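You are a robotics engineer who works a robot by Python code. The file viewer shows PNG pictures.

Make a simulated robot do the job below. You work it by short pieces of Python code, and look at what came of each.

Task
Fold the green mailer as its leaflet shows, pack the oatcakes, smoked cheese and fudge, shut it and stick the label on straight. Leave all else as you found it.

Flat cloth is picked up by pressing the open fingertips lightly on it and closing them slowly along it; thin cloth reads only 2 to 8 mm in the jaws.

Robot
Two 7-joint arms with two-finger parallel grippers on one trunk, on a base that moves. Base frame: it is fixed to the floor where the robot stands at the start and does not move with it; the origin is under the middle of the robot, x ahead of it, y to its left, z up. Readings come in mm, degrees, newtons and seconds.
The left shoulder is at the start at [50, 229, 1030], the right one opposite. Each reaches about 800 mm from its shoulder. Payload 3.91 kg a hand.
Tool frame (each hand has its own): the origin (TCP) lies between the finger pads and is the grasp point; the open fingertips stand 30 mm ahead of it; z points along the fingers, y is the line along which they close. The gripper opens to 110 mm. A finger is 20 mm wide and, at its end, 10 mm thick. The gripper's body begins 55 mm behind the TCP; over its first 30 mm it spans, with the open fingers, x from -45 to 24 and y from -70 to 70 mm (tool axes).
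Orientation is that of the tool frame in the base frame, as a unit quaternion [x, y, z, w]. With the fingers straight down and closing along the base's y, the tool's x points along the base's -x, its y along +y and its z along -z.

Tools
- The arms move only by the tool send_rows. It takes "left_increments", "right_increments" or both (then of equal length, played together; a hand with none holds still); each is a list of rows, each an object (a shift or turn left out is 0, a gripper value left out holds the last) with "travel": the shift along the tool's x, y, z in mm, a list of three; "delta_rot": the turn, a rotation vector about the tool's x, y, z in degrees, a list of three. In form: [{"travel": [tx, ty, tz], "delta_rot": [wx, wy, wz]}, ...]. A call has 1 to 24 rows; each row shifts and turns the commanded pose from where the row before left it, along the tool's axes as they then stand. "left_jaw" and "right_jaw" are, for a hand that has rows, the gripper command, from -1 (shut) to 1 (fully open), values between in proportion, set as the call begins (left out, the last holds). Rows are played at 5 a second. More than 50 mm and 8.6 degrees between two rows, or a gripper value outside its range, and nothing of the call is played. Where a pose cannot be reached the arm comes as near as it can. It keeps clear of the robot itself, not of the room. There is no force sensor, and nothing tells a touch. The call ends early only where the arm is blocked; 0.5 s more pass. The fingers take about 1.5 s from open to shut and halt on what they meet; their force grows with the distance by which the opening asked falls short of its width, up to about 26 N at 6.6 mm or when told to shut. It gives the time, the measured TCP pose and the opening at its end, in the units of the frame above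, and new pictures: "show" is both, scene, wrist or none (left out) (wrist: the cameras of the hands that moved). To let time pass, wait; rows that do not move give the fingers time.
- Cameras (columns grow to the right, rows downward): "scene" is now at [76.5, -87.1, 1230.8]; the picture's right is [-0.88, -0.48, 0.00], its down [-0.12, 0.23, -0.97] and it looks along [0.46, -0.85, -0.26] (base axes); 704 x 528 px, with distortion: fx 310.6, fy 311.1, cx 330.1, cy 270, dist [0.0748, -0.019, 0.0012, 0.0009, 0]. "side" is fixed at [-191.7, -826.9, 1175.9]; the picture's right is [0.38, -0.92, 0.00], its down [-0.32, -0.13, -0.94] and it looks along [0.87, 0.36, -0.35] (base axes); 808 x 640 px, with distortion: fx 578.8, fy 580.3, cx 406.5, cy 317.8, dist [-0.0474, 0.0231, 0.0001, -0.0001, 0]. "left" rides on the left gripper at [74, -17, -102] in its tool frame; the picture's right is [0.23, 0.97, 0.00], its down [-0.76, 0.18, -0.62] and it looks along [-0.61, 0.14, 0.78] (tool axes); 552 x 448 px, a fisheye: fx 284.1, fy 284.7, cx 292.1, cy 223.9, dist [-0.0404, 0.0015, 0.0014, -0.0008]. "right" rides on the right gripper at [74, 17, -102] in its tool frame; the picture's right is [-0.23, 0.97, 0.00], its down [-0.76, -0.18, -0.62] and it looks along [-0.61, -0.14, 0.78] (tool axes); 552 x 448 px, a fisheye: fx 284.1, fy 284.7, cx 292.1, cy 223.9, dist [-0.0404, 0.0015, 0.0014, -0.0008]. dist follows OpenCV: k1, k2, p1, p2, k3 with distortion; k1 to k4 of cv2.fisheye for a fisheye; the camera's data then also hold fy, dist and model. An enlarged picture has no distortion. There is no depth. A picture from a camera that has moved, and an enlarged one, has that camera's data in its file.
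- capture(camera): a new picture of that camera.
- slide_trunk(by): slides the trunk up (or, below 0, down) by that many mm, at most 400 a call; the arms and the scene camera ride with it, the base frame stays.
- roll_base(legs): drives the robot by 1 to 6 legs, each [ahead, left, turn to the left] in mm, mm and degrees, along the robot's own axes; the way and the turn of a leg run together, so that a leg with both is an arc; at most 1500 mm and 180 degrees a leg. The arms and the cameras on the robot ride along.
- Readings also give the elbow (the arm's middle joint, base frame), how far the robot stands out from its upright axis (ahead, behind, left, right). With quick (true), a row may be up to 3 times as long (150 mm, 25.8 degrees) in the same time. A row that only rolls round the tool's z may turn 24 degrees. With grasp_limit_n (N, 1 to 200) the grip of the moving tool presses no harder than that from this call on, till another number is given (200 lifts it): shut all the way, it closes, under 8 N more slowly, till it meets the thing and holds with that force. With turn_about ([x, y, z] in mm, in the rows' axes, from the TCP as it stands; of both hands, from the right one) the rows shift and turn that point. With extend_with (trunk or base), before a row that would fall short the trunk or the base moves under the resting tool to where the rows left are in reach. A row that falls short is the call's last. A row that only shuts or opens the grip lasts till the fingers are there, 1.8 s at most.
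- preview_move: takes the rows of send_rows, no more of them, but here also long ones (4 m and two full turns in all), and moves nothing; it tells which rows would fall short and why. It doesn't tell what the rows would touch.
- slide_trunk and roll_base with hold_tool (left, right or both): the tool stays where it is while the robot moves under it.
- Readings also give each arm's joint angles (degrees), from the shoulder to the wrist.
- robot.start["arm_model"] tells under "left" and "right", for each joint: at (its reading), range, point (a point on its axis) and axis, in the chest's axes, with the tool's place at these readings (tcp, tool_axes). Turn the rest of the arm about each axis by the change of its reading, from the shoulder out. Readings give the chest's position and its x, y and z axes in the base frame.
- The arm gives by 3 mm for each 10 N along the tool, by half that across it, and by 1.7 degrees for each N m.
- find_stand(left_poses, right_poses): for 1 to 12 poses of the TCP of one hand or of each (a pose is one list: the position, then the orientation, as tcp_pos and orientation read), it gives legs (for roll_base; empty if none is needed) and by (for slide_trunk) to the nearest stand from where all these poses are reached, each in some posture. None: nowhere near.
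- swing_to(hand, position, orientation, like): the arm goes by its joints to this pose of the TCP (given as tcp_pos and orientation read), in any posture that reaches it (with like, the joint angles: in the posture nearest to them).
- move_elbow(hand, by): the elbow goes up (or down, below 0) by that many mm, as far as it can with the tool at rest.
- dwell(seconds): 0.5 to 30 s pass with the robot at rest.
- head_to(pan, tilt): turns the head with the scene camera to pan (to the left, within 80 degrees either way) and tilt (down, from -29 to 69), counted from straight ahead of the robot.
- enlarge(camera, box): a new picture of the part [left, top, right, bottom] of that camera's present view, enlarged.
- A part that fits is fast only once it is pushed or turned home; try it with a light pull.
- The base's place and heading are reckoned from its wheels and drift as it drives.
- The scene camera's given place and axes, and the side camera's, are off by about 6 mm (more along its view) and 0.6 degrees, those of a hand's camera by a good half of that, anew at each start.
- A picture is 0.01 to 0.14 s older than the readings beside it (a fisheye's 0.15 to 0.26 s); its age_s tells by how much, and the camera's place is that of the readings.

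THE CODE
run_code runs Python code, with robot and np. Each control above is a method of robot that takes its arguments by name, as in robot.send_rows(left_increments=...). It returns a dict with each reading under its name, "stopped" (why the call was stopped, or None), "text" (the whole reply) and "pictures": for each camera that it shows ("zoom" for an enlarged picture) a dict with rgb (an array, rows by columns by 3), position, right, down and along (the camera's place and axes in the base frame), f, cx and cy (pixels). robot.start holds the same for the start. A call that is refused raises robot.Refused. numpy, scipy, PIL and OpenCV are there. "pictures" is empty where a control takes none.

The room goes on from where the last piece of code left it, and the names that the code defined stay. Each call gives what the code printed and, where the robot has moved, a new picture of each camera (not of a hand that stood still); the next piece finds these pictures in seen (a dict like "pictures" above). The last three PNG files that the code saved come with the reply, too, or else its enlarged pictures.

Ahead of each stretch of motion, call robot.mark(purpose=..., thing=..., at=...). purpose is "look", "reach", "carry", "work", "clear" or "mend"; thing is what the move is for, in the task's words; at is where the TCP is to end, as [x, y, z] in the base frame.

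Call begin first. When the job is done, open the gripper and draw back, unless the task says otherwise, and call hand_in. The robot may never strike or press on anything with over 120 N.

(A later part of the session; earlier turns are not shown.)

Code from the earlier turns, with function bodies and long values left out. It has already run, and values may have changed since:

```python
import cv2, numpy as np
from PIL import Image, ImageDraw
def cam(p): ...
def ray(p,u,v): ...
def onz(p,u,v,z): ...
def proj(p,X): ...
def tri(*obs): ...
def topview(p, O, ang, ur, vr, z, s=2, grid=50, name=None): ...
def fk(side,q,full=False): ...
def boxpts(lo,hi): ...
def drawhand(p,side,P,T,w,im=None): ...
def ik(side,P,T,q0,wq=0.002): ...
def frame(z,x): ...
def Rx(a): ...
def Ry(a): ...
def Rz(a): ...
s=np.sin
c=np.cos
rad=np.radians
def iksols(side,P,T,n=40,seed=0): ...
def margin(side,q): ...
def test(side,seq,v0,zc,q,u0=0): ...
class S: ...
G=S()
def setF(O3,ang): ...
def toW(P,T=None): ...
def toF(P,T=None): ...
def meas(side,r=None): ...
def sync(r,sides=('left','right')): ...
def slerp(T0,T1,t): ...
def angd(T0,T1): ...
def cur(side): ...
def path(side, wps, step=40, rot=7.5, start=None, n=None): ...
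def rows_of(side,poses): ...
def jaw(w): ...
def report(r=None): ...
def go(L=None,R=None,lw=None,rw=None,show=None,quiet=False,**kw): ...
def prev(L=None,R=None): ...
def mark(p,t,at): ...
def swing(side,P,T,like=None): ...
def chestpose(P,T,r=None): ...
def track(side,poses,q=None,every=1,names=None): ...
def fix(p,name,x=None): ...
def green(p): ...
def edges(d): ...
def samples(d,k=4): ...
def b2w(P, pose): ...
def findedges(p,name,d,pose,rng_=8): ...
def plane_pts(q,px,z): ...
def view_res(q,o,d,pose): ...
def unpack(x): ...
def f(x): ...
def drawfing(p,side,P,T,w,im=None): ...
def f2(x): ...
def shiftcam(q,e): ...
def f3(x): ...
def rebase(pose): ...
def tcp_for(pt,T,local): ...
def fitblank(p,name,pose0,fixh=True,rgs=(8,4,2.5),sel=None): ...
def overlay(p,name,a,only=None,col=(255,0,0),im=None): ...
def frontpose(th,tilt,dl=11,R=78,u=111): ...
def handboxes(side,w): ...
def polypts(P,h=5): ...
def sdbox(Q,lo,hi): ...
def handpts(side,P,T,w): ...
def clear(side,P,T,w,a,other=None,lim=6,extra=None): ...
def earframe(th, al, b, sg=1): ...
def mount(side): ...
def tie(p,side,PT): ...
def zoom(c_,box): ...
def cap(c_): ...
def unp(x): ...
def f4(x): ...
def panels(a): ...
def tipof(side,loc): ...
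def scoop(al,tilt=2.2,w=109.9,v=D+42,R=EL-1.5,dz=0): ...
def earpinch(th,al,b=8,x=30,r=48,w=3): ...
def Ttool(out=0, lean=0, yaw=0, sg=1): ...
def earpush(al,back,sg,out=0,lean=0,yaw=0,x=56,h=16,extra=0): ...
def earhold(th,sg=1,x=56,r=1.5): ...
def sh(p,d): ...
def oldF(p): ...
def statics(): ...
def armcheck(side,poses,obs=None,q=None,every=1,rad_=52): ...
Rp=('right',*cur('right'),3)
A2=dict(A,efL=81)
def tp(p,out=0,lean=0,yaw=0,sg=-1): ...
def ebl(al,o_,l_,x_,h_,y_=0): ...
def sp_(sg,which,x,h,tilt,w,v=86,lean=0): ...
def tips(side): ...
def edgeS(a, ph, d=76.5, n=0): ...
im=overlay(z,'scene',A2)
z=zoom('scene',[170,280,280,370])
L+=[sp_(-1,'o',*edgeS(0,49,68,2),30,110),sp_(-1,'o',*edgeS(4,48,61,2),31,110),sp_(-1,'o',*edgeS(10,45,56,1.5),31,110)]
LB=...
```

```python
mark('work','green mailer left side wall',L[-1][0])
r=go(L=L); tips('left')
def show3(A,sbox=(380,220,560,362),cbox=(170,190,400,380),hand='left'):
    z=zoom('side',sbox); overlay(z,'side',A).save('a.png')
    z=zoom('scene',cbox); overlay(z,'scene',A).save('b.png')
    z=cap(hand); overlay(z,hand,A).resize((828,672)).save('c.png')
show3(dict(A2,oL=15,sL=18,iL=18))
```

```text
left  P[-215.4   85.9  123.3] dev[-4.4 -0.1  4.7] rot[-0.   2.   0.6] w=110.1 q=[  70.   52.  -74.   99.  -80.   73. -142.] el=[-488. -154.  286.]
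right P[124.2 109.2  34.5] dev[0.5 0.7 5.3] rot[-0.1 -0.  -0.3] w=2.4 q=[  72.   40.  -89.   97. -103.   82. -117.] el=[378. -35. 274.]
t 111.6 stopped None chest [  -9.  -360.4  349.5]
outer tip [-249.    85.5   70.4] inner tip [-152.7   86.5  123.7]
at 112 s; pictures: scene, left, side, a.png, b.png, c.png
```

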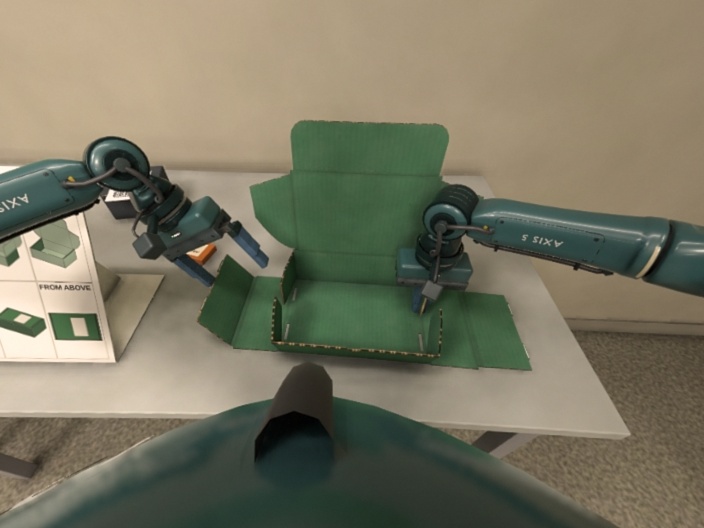

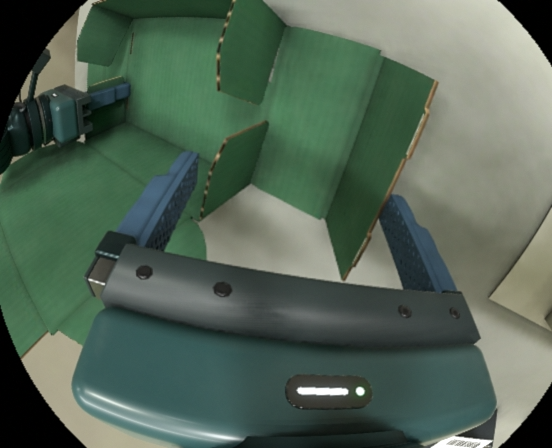

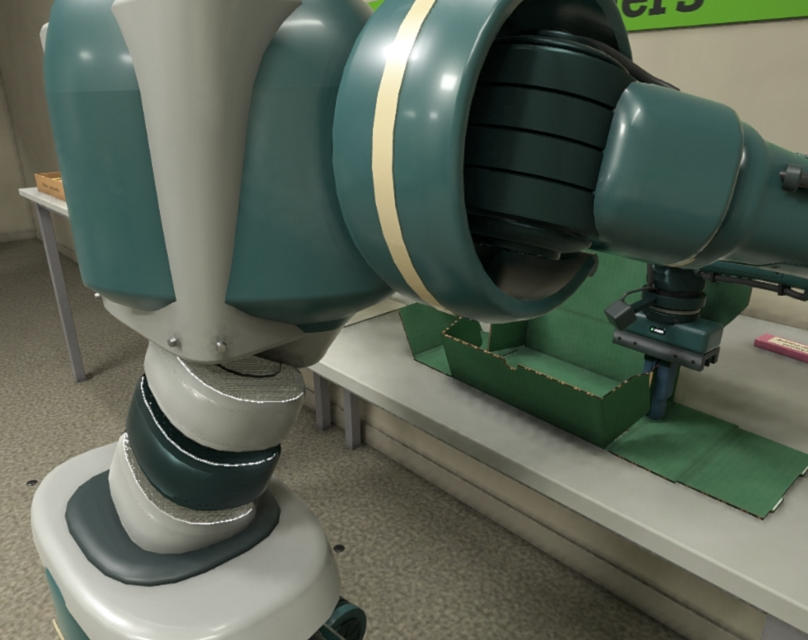

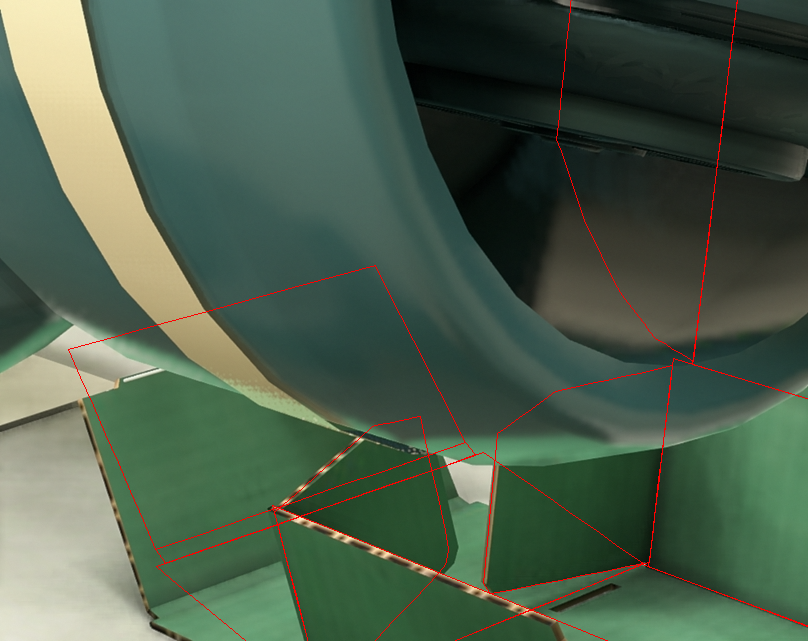

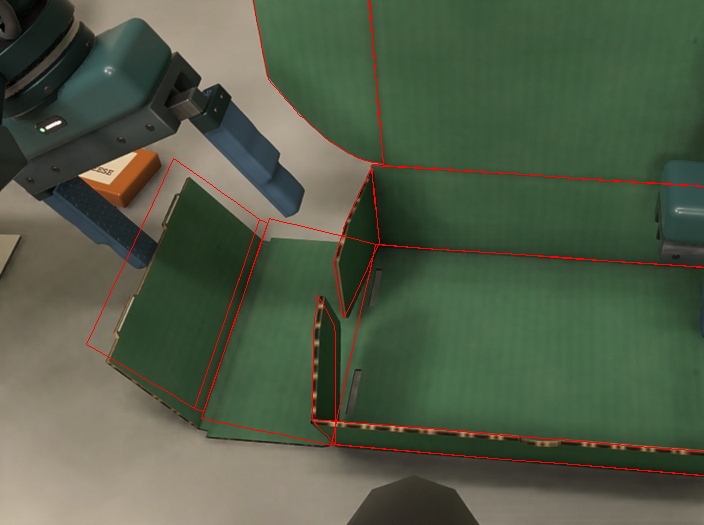

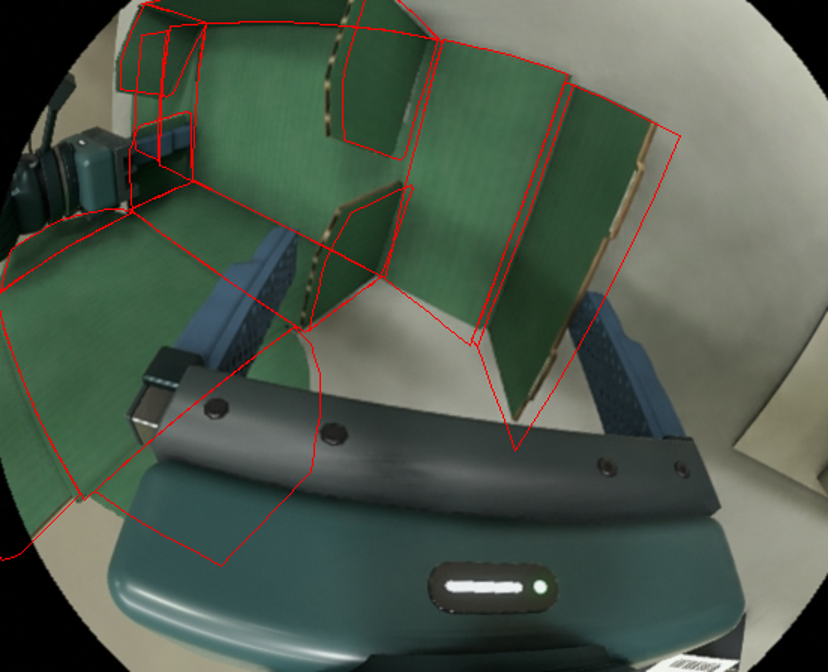

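```python
L=[sp_(-1,'o',*edgeS(0,ph,d_,1),tl,110) for ph,d_,tl in ((62,71,32),(70,72,35),(79,72,38),(88,72,41),(97,71.5,43),(105,71,45),(110,69,45))]
for P,T in L[::2]: print(P.round(0),clear('left',P,T,110,A2,Rp,lim=8,extra=statics()))
armcheck('left',L,every=3)
mark('work','green mailer left side wall',L[-1][0])
r=go(L=L); tips('left')
show3(dict(A2,oL=0,sL=55,iL=55))
```

```text
[-214.   86.  122.] 
[-200.   86.  134.] 
[-182.   86.  137.] 
[-169.   86.  133.] 
0 err 0.0 [  68.   52.  -73.   98.  -77.   72. -144.] m 28 el [-490. -158.  279.] {'leaflet': 47, 'cheese': 234}
3 err 0.0 [  66.   51.  -70.   98.  -71.   68. -147.] m 25 el [-489. -160.  271.] {'leaflet': 45, 'cheese': 231}
6 err 0.0 [  64.   49.  -70.   98.  -70.   65. -148.] m 24 el [-482. -156.  261.] {'leaflet': 49, 'cheese': 219}
left  P[-168.7   86.6  132.8] dev[-0.1  0.6  0.1] rot[-0.3  0.3  0.2] w=110.1 q=[  64.   50.  -70.   98.  -70.   64. -148.] el=[-480. -152.  262.]
right P[124.2 109.2  34.5] dev[0.5 0.7 5.3] rot[-0.1  0.1 -0.4] w=2.4 q=[  72.   40.  -89.   97. -103.   82. -117.] el=[379. -36. 276.]
t 113.4 stopped None chest [  -7.9 -358.9  352.1]
outer tip [-186.8   86.2   72.8] inner tip [-108.4   86.8  150.2]
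at 113 s; pictures: scene, left, side, a.png, b.png, c.png
```

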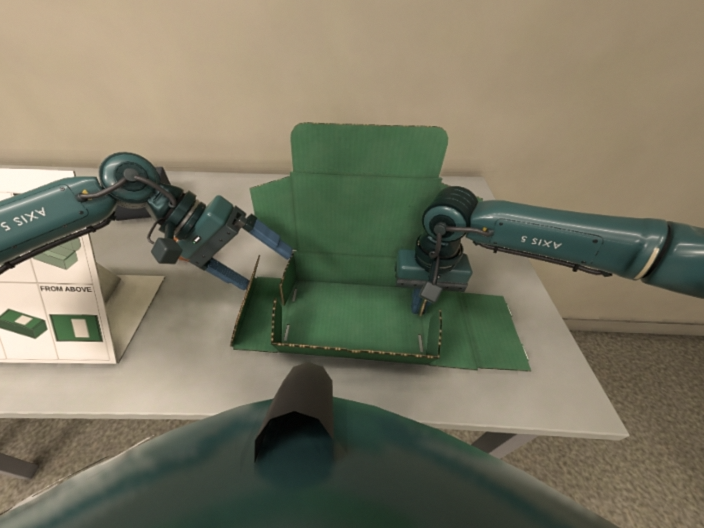

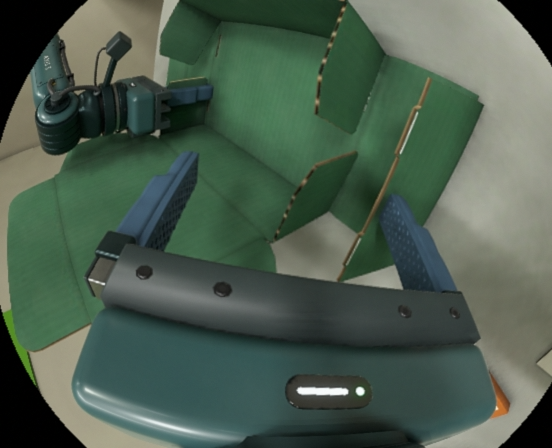

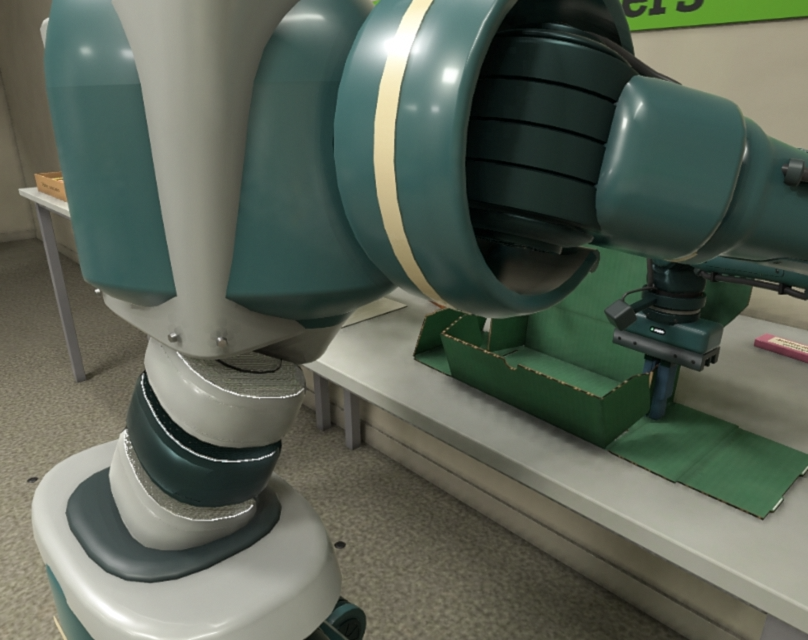

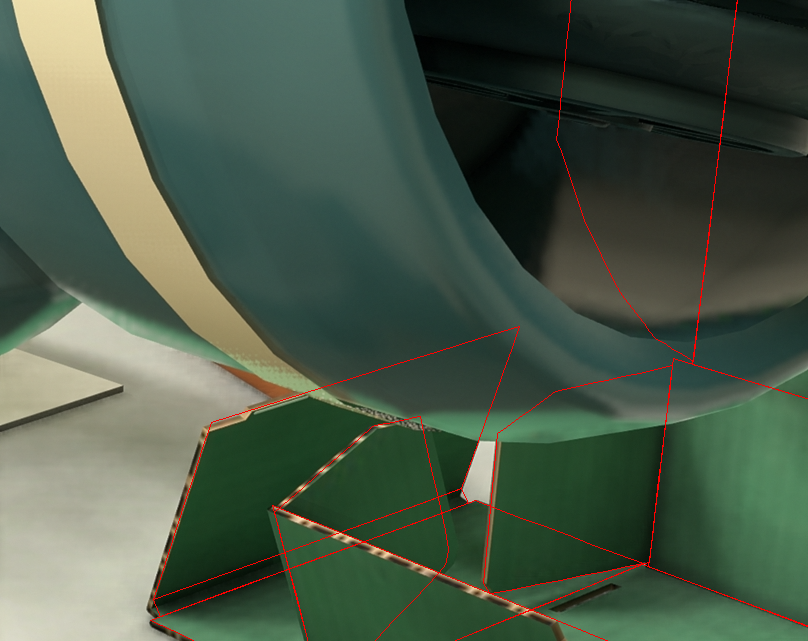

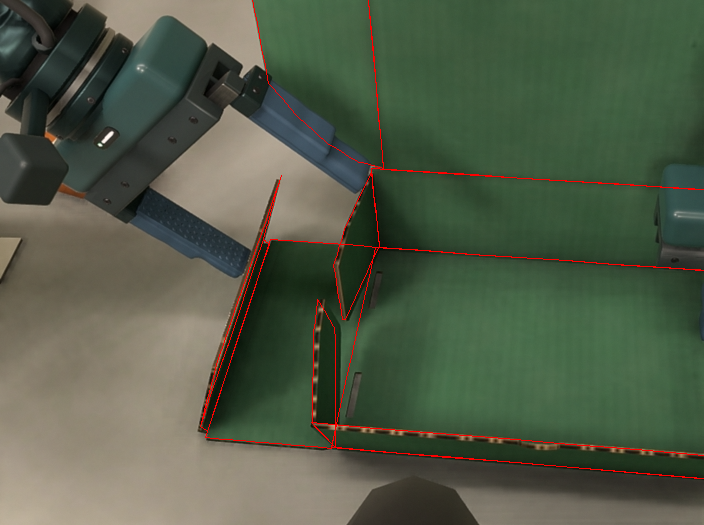

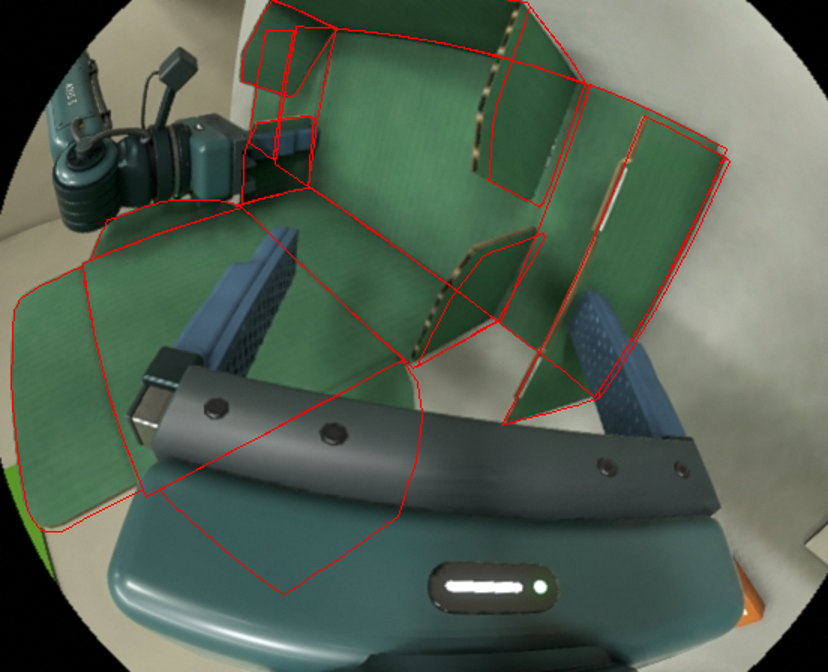

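```python
A2.update(efL=86,ebL=86.5)
def push_inner(sg,a,ph,d_,tl,w=110,which='o',extra=0):
    b=rad(a+ph); t_=rad(tl); back=np.array([c(t_),-s(t_)])*(8 if which=='o' else -8)
    n_=1.5+extra+max(0,-(back@np.array([s(b),-c(b)])))
    return sp_(sg,which,*edgeS(a,ph,d_,n_),tl,w)
L1=[push_inner(-1,0,ph,d_,tl) for ph,d_,tl in ((118,64,43),(130,60,40),(143,58,37),(154,58,35),(162,58,35),(167,58,35))]
L2=[push_inner(-1,0,ph,d_,tl,extra=e) for ph,d_,tl,e in ((156,56,34,0),(140,52,32,0),(122,46,29,0),(104,38,26,0),(88,27,22,1),(76,14,18,3))]+[sp_(-1,'o',216.5,6.5,15,110),sp_(-1,'o',215.5,2.2,14,110)]
for (P,T),ph in zip(L1+L2,(118,130,143,154,162,167,156,140,122,104,88,76,73,73)): print(P.round(0),clear('left',P,T,110,dict(A2,sL=ph/2,iL=ph/2),Rp,lim=6,extra=statics()))
armcheck('left',L1+L2,every=5); prev(L=L1+L2)
```

```text
[-160.   86.  124.] f+/iL:0
[-148.   86.  113.] f+/iL:0
[-136.   86.  101.] f+/iL:-0
[-128.   86.   92.] f+/iL:-0
[-125.   86.   86.] f+/iL:-1
[-123.   86.   82.] f+/iL:-1
[-128.   86.   89.] f+/iL:-0
[-138.   86.   97.] f+/iL:0
[-152.   86.  100.] f+/iL:0
[-165.   86.   95.] f+/iL:0
[-174.   86.   82.] f+/iL:1
[-175.   86.   64.] f+/iL:3 F+/iL:5
[-171.   86.   50.] F-/ebL:5 f+/sL:5 f+/iL:3 F+/iL:2 f+/table:3.1
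[-169.   86.   45.] f+/sL:4 f+/iL:3 F+/iL:0 rail/iL:5 f+/table:-1.0
0 err 0.0 [  64.   48.  -72.   99.  -72.   64. -146.] m 26 el [-477. -149.  262.] {'leaflet': 56, 'cheese': 218}
5 err 0.0 [  65.   41.  -78.   98.  -84.   62. -137.] m 35 el [-449. -121.  254.] {'leaflet': 75, 'cheese': 211}
10 err 0.0 [  71.   44.  -81.   99.  -90.   71. -133.] m 39 el [-460. -123.  276.] {'leaflet': 76, 'cheese': 224}
13 err 0.0 [  70.   39.  -86.   97.  -97.   72. -129.] m 43 el [-441. -108.  269.] {'leaflet': 79, 'cheese': 210}
every row is in reach
at 113 s; pictures: scene, side
```

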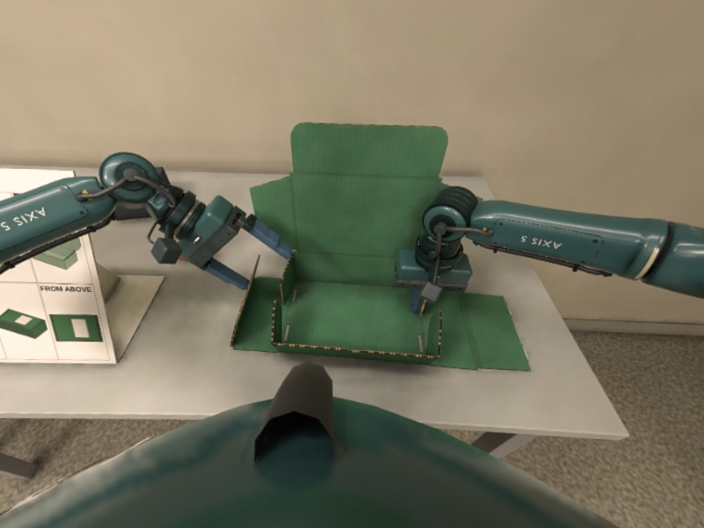

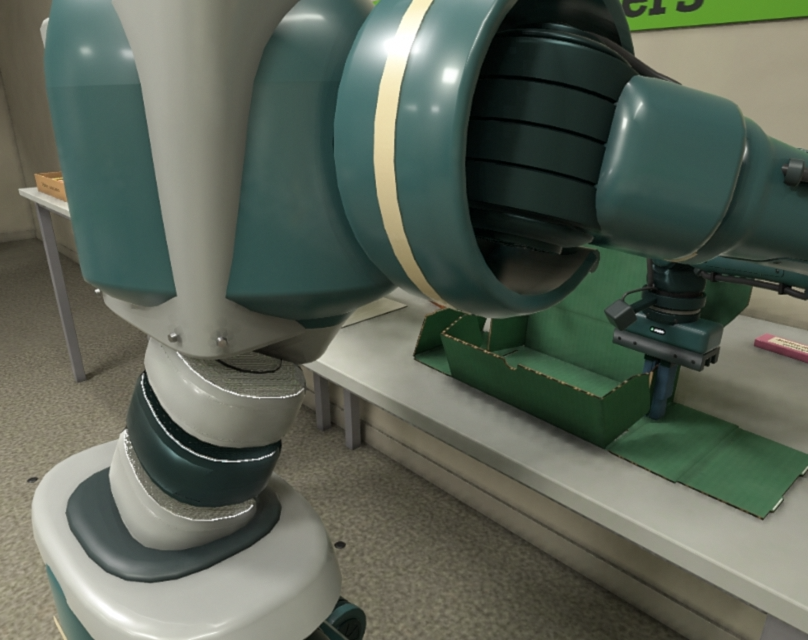

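```python
mark('work','green mailer left inner wall',L1[-1][0])
r=go(L=L1); tips('left')
z=zoom('scene',(170,190,400,380)); overlay(z,'scene',dict(A2,sL=83,iL=83)).save('d.png')
mark('reach','green mailer left side wall',L2[-1][0])
r=go(L=L2); tips('left')
show3(dict(A2,oL=0,sL=37,iL=37),sbox=(380,290,480,370))
```

```text
left  P[-124.3   85.    81.4] dev[-1.5 -1.  -0.6] rot[-0.2  0.3  0. ] w=110.1 q=[  65.   41.  -78.   98.  -84.   63. -136.] el=[-445. -121.  253.]
right P[124.1 109.2  34.5] dev[0.5 0.7 5.3] rot[-0.3  0.1 -0.2] w=2.4 q=[  72.   40.  -89.   97. -103.   82. -117.] el=[379. -36. 276.]
t 115.0 stopped None chest [  -8.1 -358.8  351.9]
outer tip [-152.5   84.7   25.4] inner tip [-62.   85.1  88.1]
left  P[-169.6   86.3   45.8] dev[-0.2  0.3  1.2] rot[-0.3  0.3  0.2] w=110.1 q=[  70.   39.  -85.   97.  -98.   73. -129.] el=[-439. -106.  268.]
right P[124.1 109.2  34.5] dev[0.5 0.7 5.3] rot[-0.3  0.1 -0.2] w=2.4 q=[  72.   40.  -89.   97. -103.   82. -117.] el=[377. -34. 277.]
t 116.9 stopped None chest [  -7.9 -359.   352. ]
outer tip [-215.9   86.     3.6] inner tip [-109.    86.4   29.7]
at 117 s; pictures: scene, left, side, a.png, b.png, c.png
```

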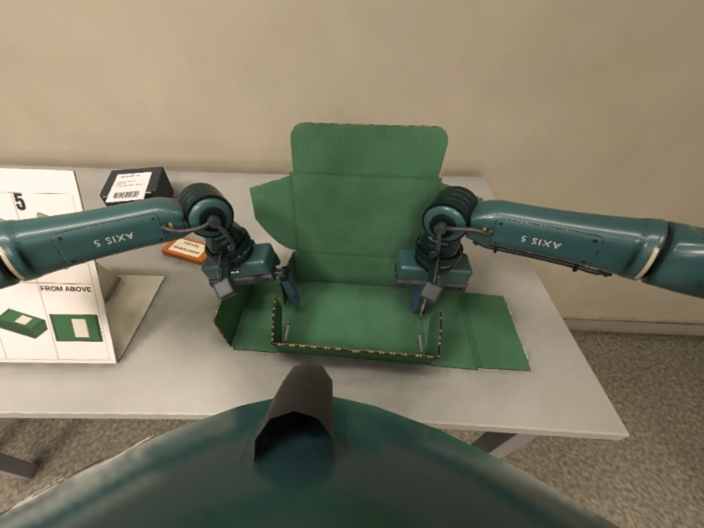

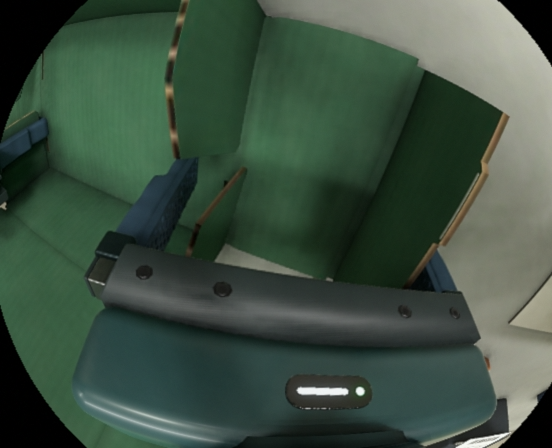

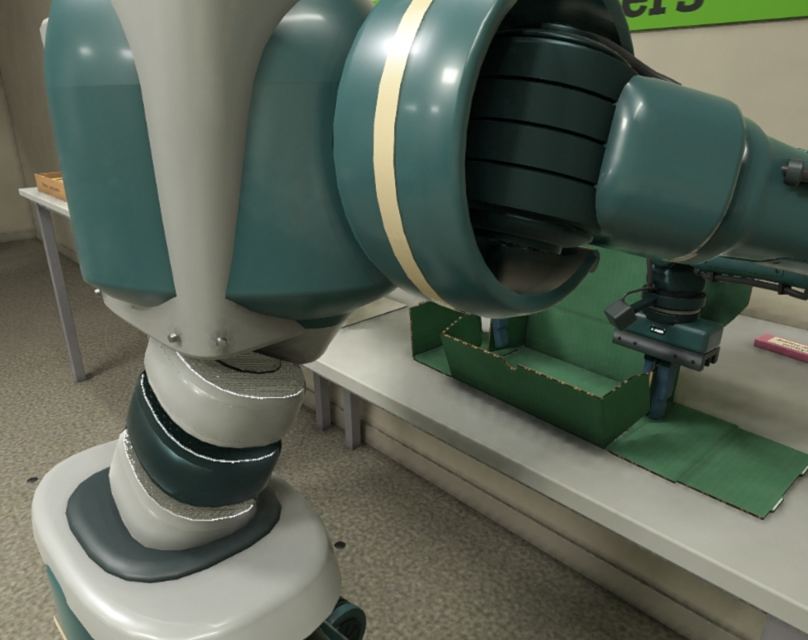

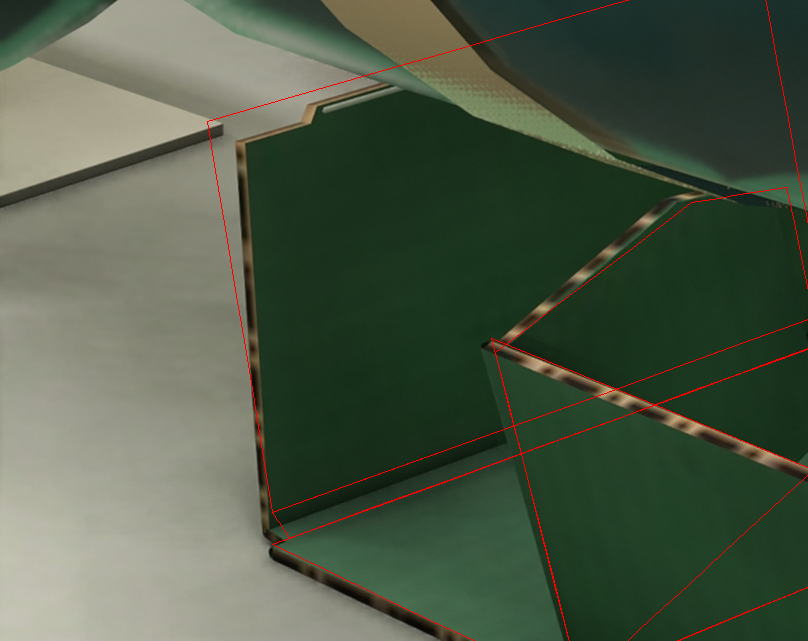

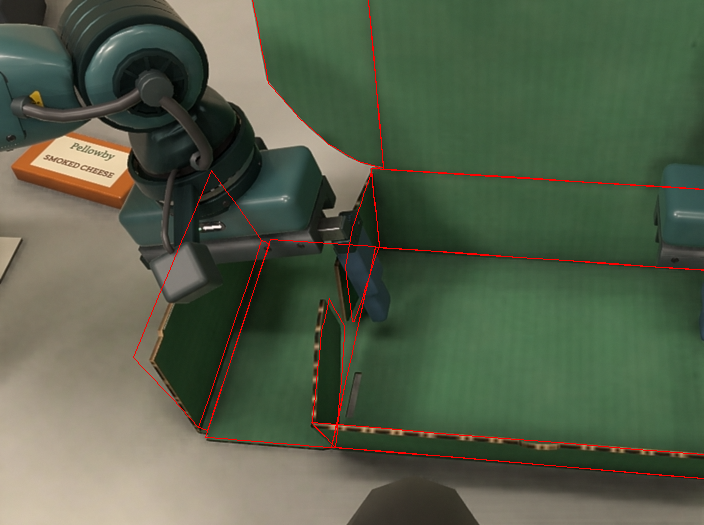

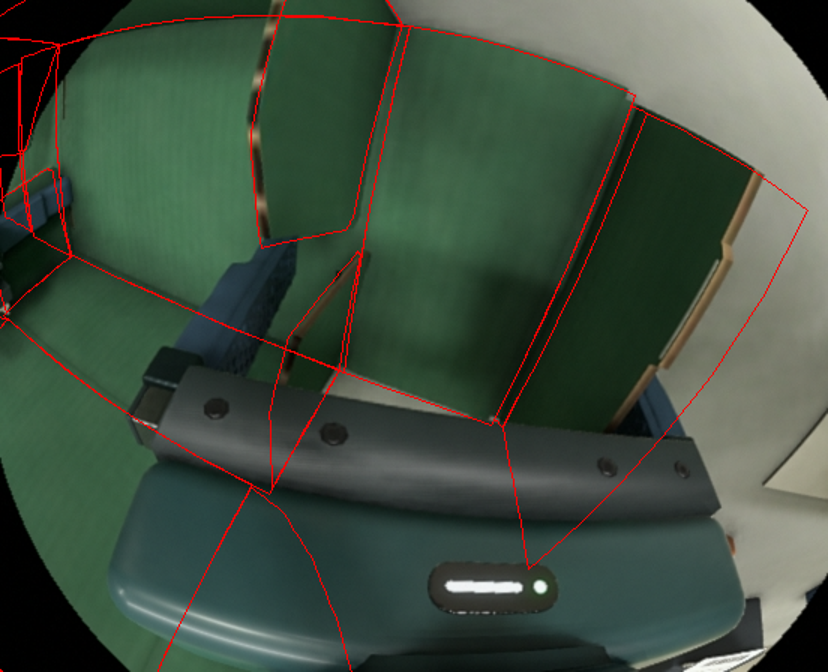

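```python
def pol(a,rho,n=0): return np.array([125.2+rho*c(rad(a))+n*s(rad(a)),2.3+rho*s(rad(a))-n*c(rad(a))])
L=[sp_(-1,'o',215.5,1.4,8,110),sp_(-1,'o',214,0.4,3,110),sp_(-1,'o',211.5,0.2,3,110),sp_(-1,'o',209.7,0.3,3,110)]
L+=[sp_(-1,'o',*pol(a,rho,n),tl,110) for a,rho,n,tl in ((1.5,84.3,1.3,3),(4,84.2,1.2,3),(8,84.1,1.1,4),(13,84,1,7),(19,84,1,11),(26,84,1,17),(33,83.5,1.2,24),(39,82.5,1.5,30),(43,80,2,35),(46,76,2,37))]
for P,T in L[::3]: print(P.round(0),clear('left',P,T,110,A2,Rp,lim=4,extra=statics()))
mark('work','green mailer left side wall',L[-1][0])
r=go(L=L); tips('left')
show3(dict(A2,oL=46,sL=12,iL=69))
```

```text
[-165.   86.   39.] f+/sL:2 f+/iL:-3 f+/table:-0.8
[-156.   86.   33.] f-/base:2 f+/oL:3 f+/sL:-3 f+/iL:-4 f+/table:-1.0
[-156.   86.   47.] 
[-157.   86.   83.] 
[-157.   86.  112.] 
left  P[-158.3   87.5  116.1] dev[-4.7  1.5  3.5] rot[-0.2  1.6  0.4] w=110.1 q=[  68.   46.  -75.  100.  -79.   66. -139.] el=[-469. -134.  267.]
right P[124.  110.2  34.5] dev[0.4 1.8 5.3] rot[-0.1 -0.  -0.2] w=2.4 q=[  72.   40.  -89.   97. -103.   82. -117.] el=[380. -34. 274.]
t 120.2 stopped None chest [  -9.3 -359.9  351.7]
outer tip [-185.8   87.2   59.8] inner tip [-96.   88.  123.5]
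at 120 s; pictures: scene, left, side, a.png, b.png, c.png
```

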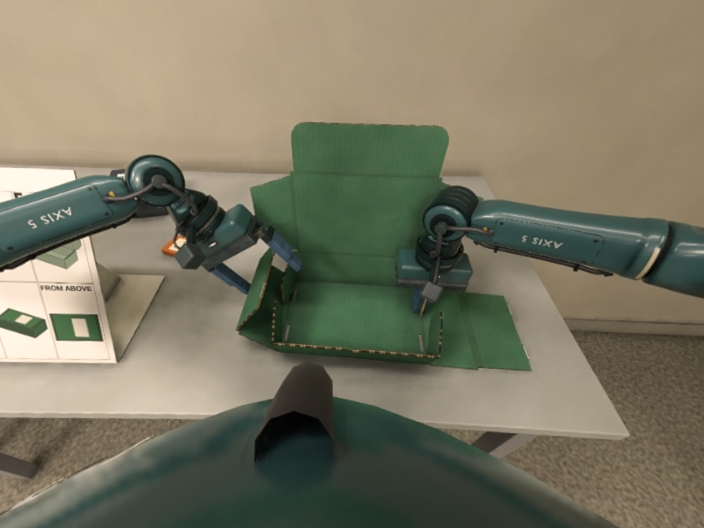

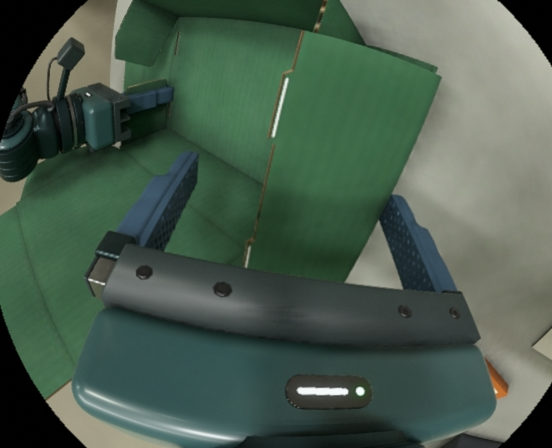

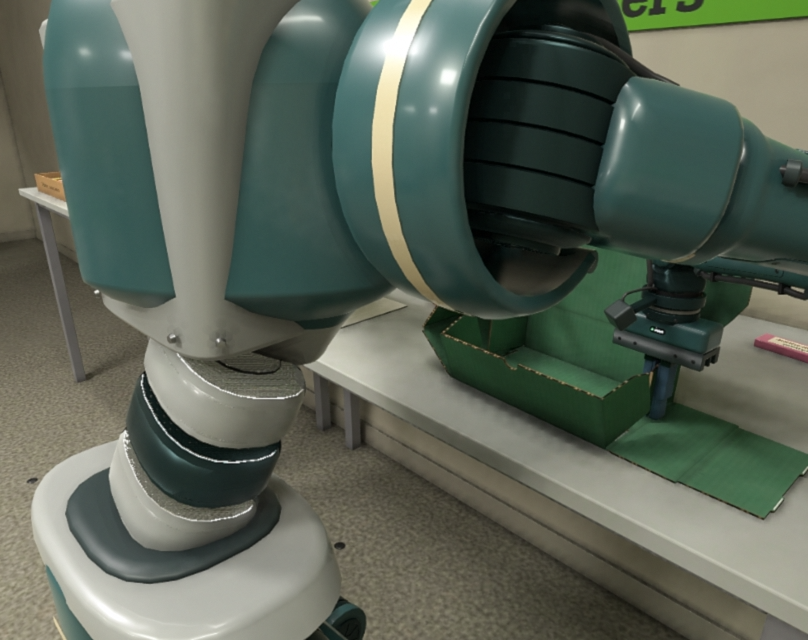

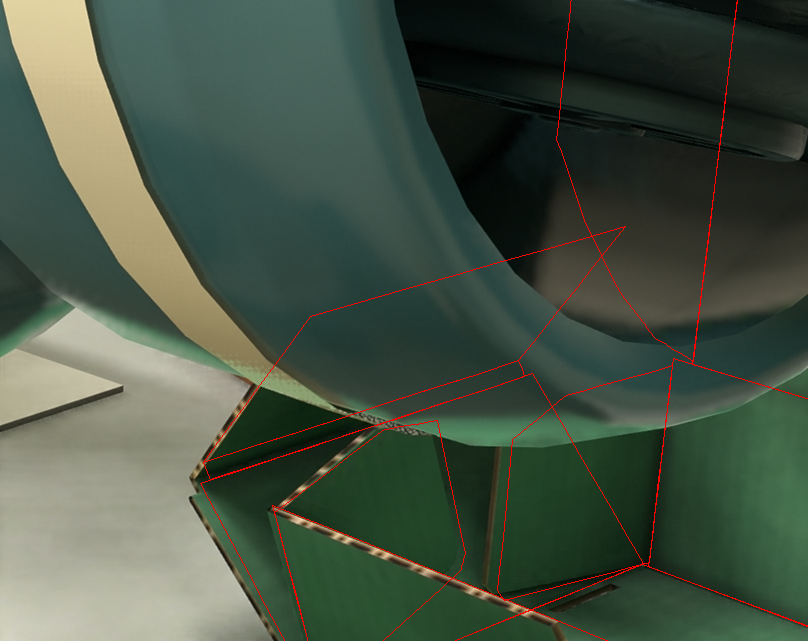

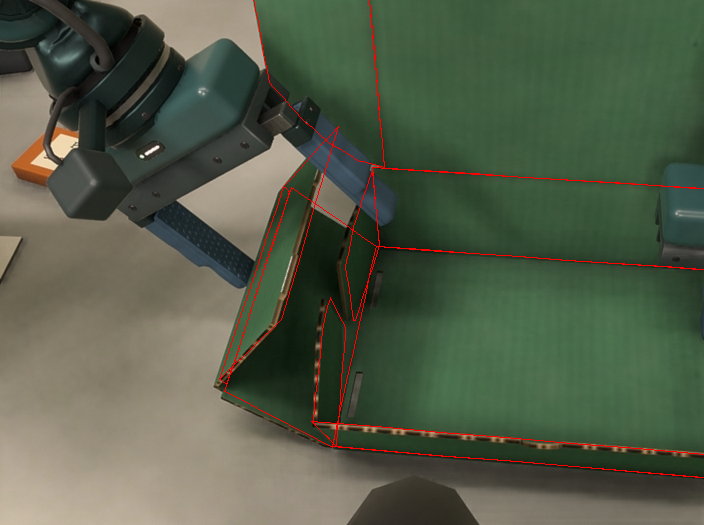

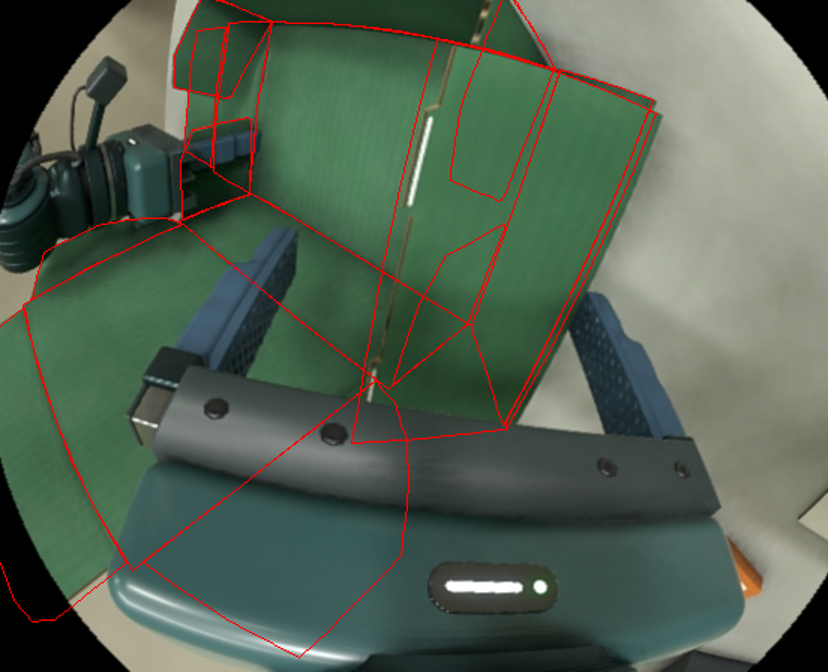

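```python
L=[sp_(-1,'o',*pol(a,rho,1.5),tl,110) for a,rho,tl in ((50,79,39),(57,80,43),(64,80,48),(71,80,53),(77,80,57),(81,79.5,60),(83,78,62),(84,76,63))]
for P,T in L[::3]: print(P.round(0),clear('left',P,T,110,A2,Rp,lim=4,extra=statics()))
armcheck('left',L,every=3); prev(L=L)
```

```text
[-153.   86.  120.] 
[-144.   86.  139.] 
[-137.   86.  142.] 
0 err 0.0 [  66.   46.  -73.   99.  -77.   65. -141.] m 31 el [-471. -140.  265.] {'leaflet': 66, 'cheese': 225}
3 err 0.0 [  60.   48.  -67.   98.  -65.   61. -151.] m 21 el [-475. -155.  247.] {'leaflet': 49, 'cheese': 208}
6 err 0.0 [  55.   47.  -63.   96.  -58.   59. -158.] m 14 el [-473. -163.  229.] {'leaflet': 36, 'cheese': 187}
7 err 0.0 [  54.   47.  -63.   95.  -57.   58. -159.] m 13 el [-472. -164.  226.] {'leaflet': 33, 'cheese': 182}
every row is in reach
at 120 s; pictures: scene, side
```

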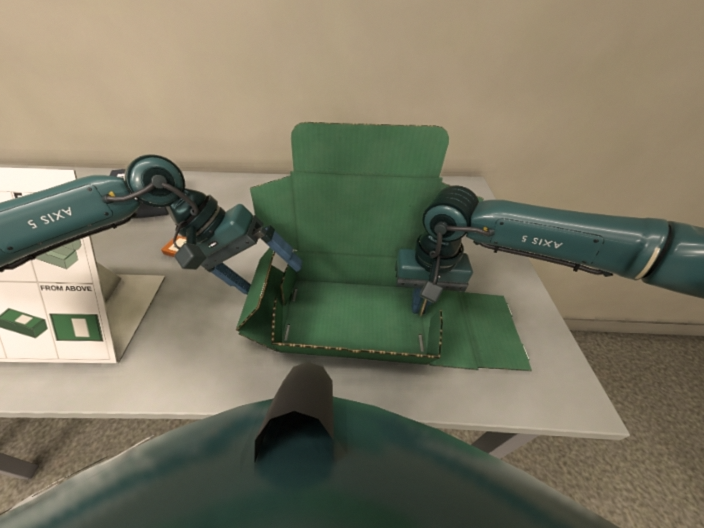

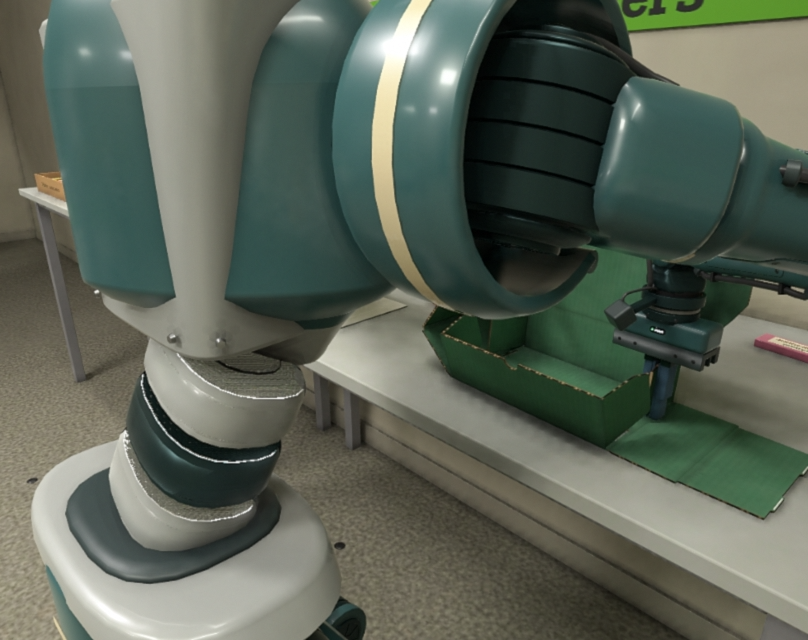

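```python
mark('work','green mailer left side wall',L[-1][0])
r=go(L=L); tips('left')
show3(dict(A2,oL=84,sL=12,iL=69))
```

```text
left  P[-137.    85.3  140.4] dev[-0.6 -0.7  0. ] rot[-0.2  0.1  0.2] w=110.1 q=[  54.   47.  -62.   96.  -57.   58. -159.] el=[-474. -163.  226.]
right P[124.1 110.3  34.5] dev[0.5 1.8 5.3] rot[-0.1 -0.  -0.2] w=2.4 q=[  72.   40.  -89.   97. -103.   82. -117.] el=[380. -34. 274.]
t 122.3 stopped None chest [  -8.3 -359.   351.5]
outer tip [-135.5   85.1   77.7] inner tip [-85.2  85.6 175.7]
at 122 s; pictures: scene, left, side, a.png, b.png, c.png
```

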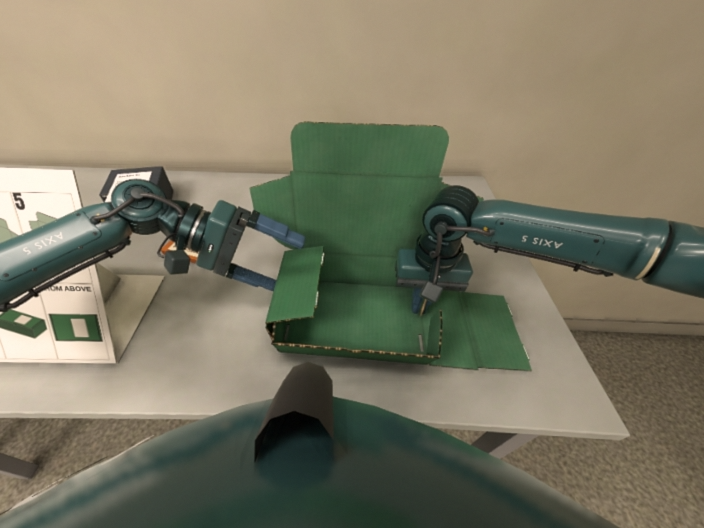

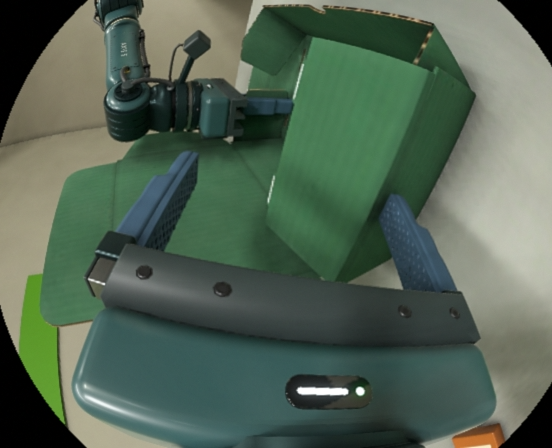

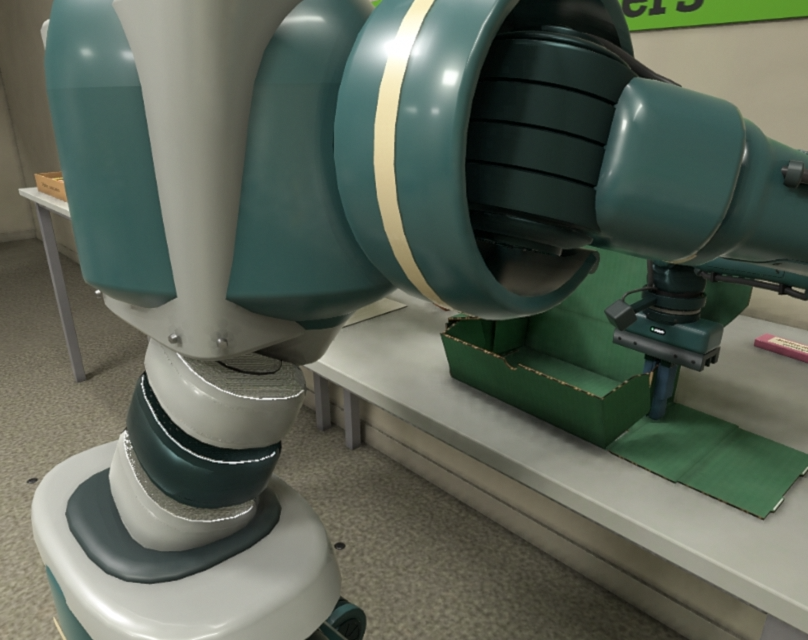

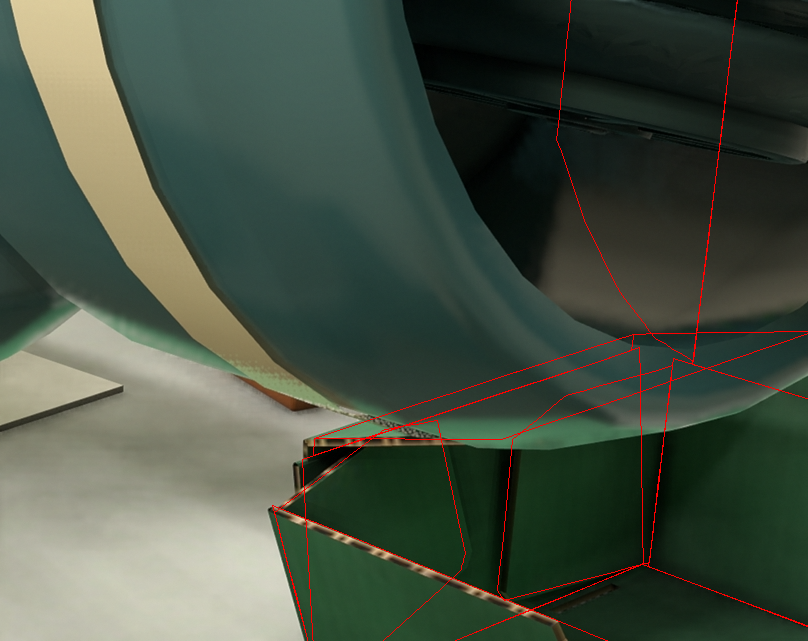

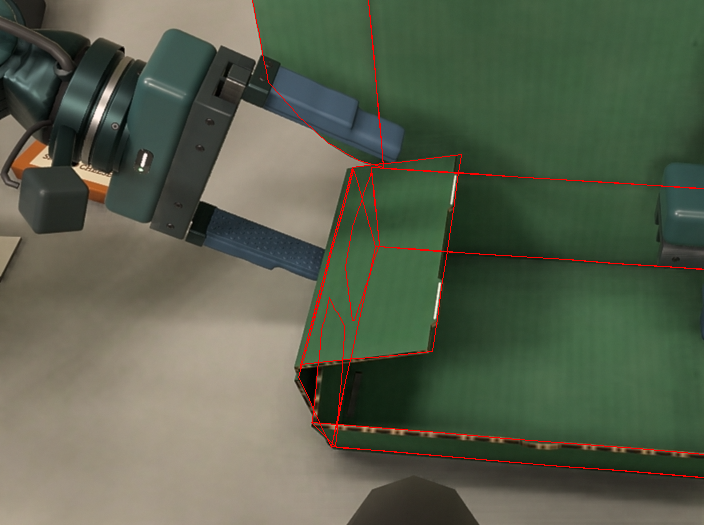

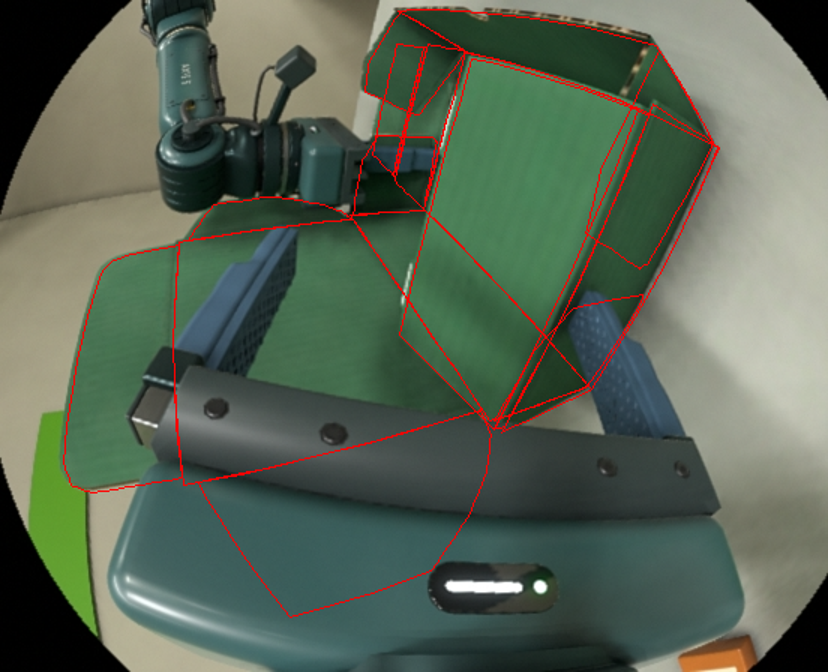

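```python
La=[sp_(-1,'o',134,70,61,110),sp_(-1,'o',132,62,58,110)]
Lb=[sp_(-1,'o',x,h,tl,w) for x,h,tl,w in ((132,59,54,86),(131.5,58,50,70),(131,58,46,58),(130.5,58,43,58))]
Lc=[sp_(-1,'o',x,h,tl,58) for x,h,tl in ((130,58,36),(129.5,57,29),(129.5,55,22),(129.5,53,15),(129.5,51,8),(129.5,48,2))]
mark('work','green mailer left inner wall',Lc[-1][0])
r=go(L=La,quiet=True); r=go(L=Lb,lw=58,quiet=True); tips('left')
r=go(L=Lc); tips('left')
show3(dict(A2,oL=88,sL=45,iL=85),sbox=(420,280,540,376),cbox=(220,230,380,370))
```

```text
outer tip [-130.6   86.4   59.8] inner tip [-88.   86.3  99.5]
STOPPED time: 126.0
left_tcp_pos: [593.0, -647.0, 915.0]
left_orientation: [0.227, 0.967, -0.111, -0.02]
left_gripper_width: 57.6
left_joint angles: [79.7, 30.4, -85.4, 98.0, -93.2, 78.9, -118.8]
left_elbow: [582.1, -307.0, 1099.2]
right_tcp_pos: [512.9, -863.6, 832.6]
right_orientation: [0.232, 0.973, 0.003, -0.015]
right_gripper_width: 2.6
right_joint angles: [72.6, 40.3, -89.0, 96.9, -103.0, 82.4, -116.7]
right_elbow: [270.4, -1026.2, 1072.9]
left joints allow a turn about the tool's z of: [50.0, -290.0]
trunk travel left (down, up): [-369.0, 134.0]
robot x, y, heading: [150.5, -540.8, -20.6]
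stands out: [510.0, 295.0, 429.0, 476.0]
chest position: [148.2, -536.7, 1146.9]
chest axes: [[0.9343, -0.3566, 0.0011], [0.3566, 0.9343, 0.0003], [-0.0011, 0.0001, 1.0]]
head pan, tilt: [0.0, 48.0]
stopped in row 6 (left hand): the arm was blocked; the commanded pose is now the measured one
left  P[-105.6   89.5  116.6] dev[-4.   3.5 37.6] rot[  0.6 -10.9  -0.4] w=57.6 q=[  80.   30.  -85.   98.  -93.   79. -119.] el=[-406.  -70.  301.]
right P[124.2 112.6  34.2] dev[0.6 4.1 5. ] rot[ 0.2 -0.1 -0.5] w=2.6 q=[  73.   40.  -89.   97. -103.   82. -117.] el=[377. -34. 275.]
t 126.0 stopped stopped in row 6 (left hand): the arm was blocked; the commanded pose is now the measured one chest [  -9.4 -358.6  348.5]
outer tip [-126.9   90.    80.9] inner tip [-70.8  89.5  93.8]
at 126 s; pictures: scene, left, side, a.png, b.png, c.png
```

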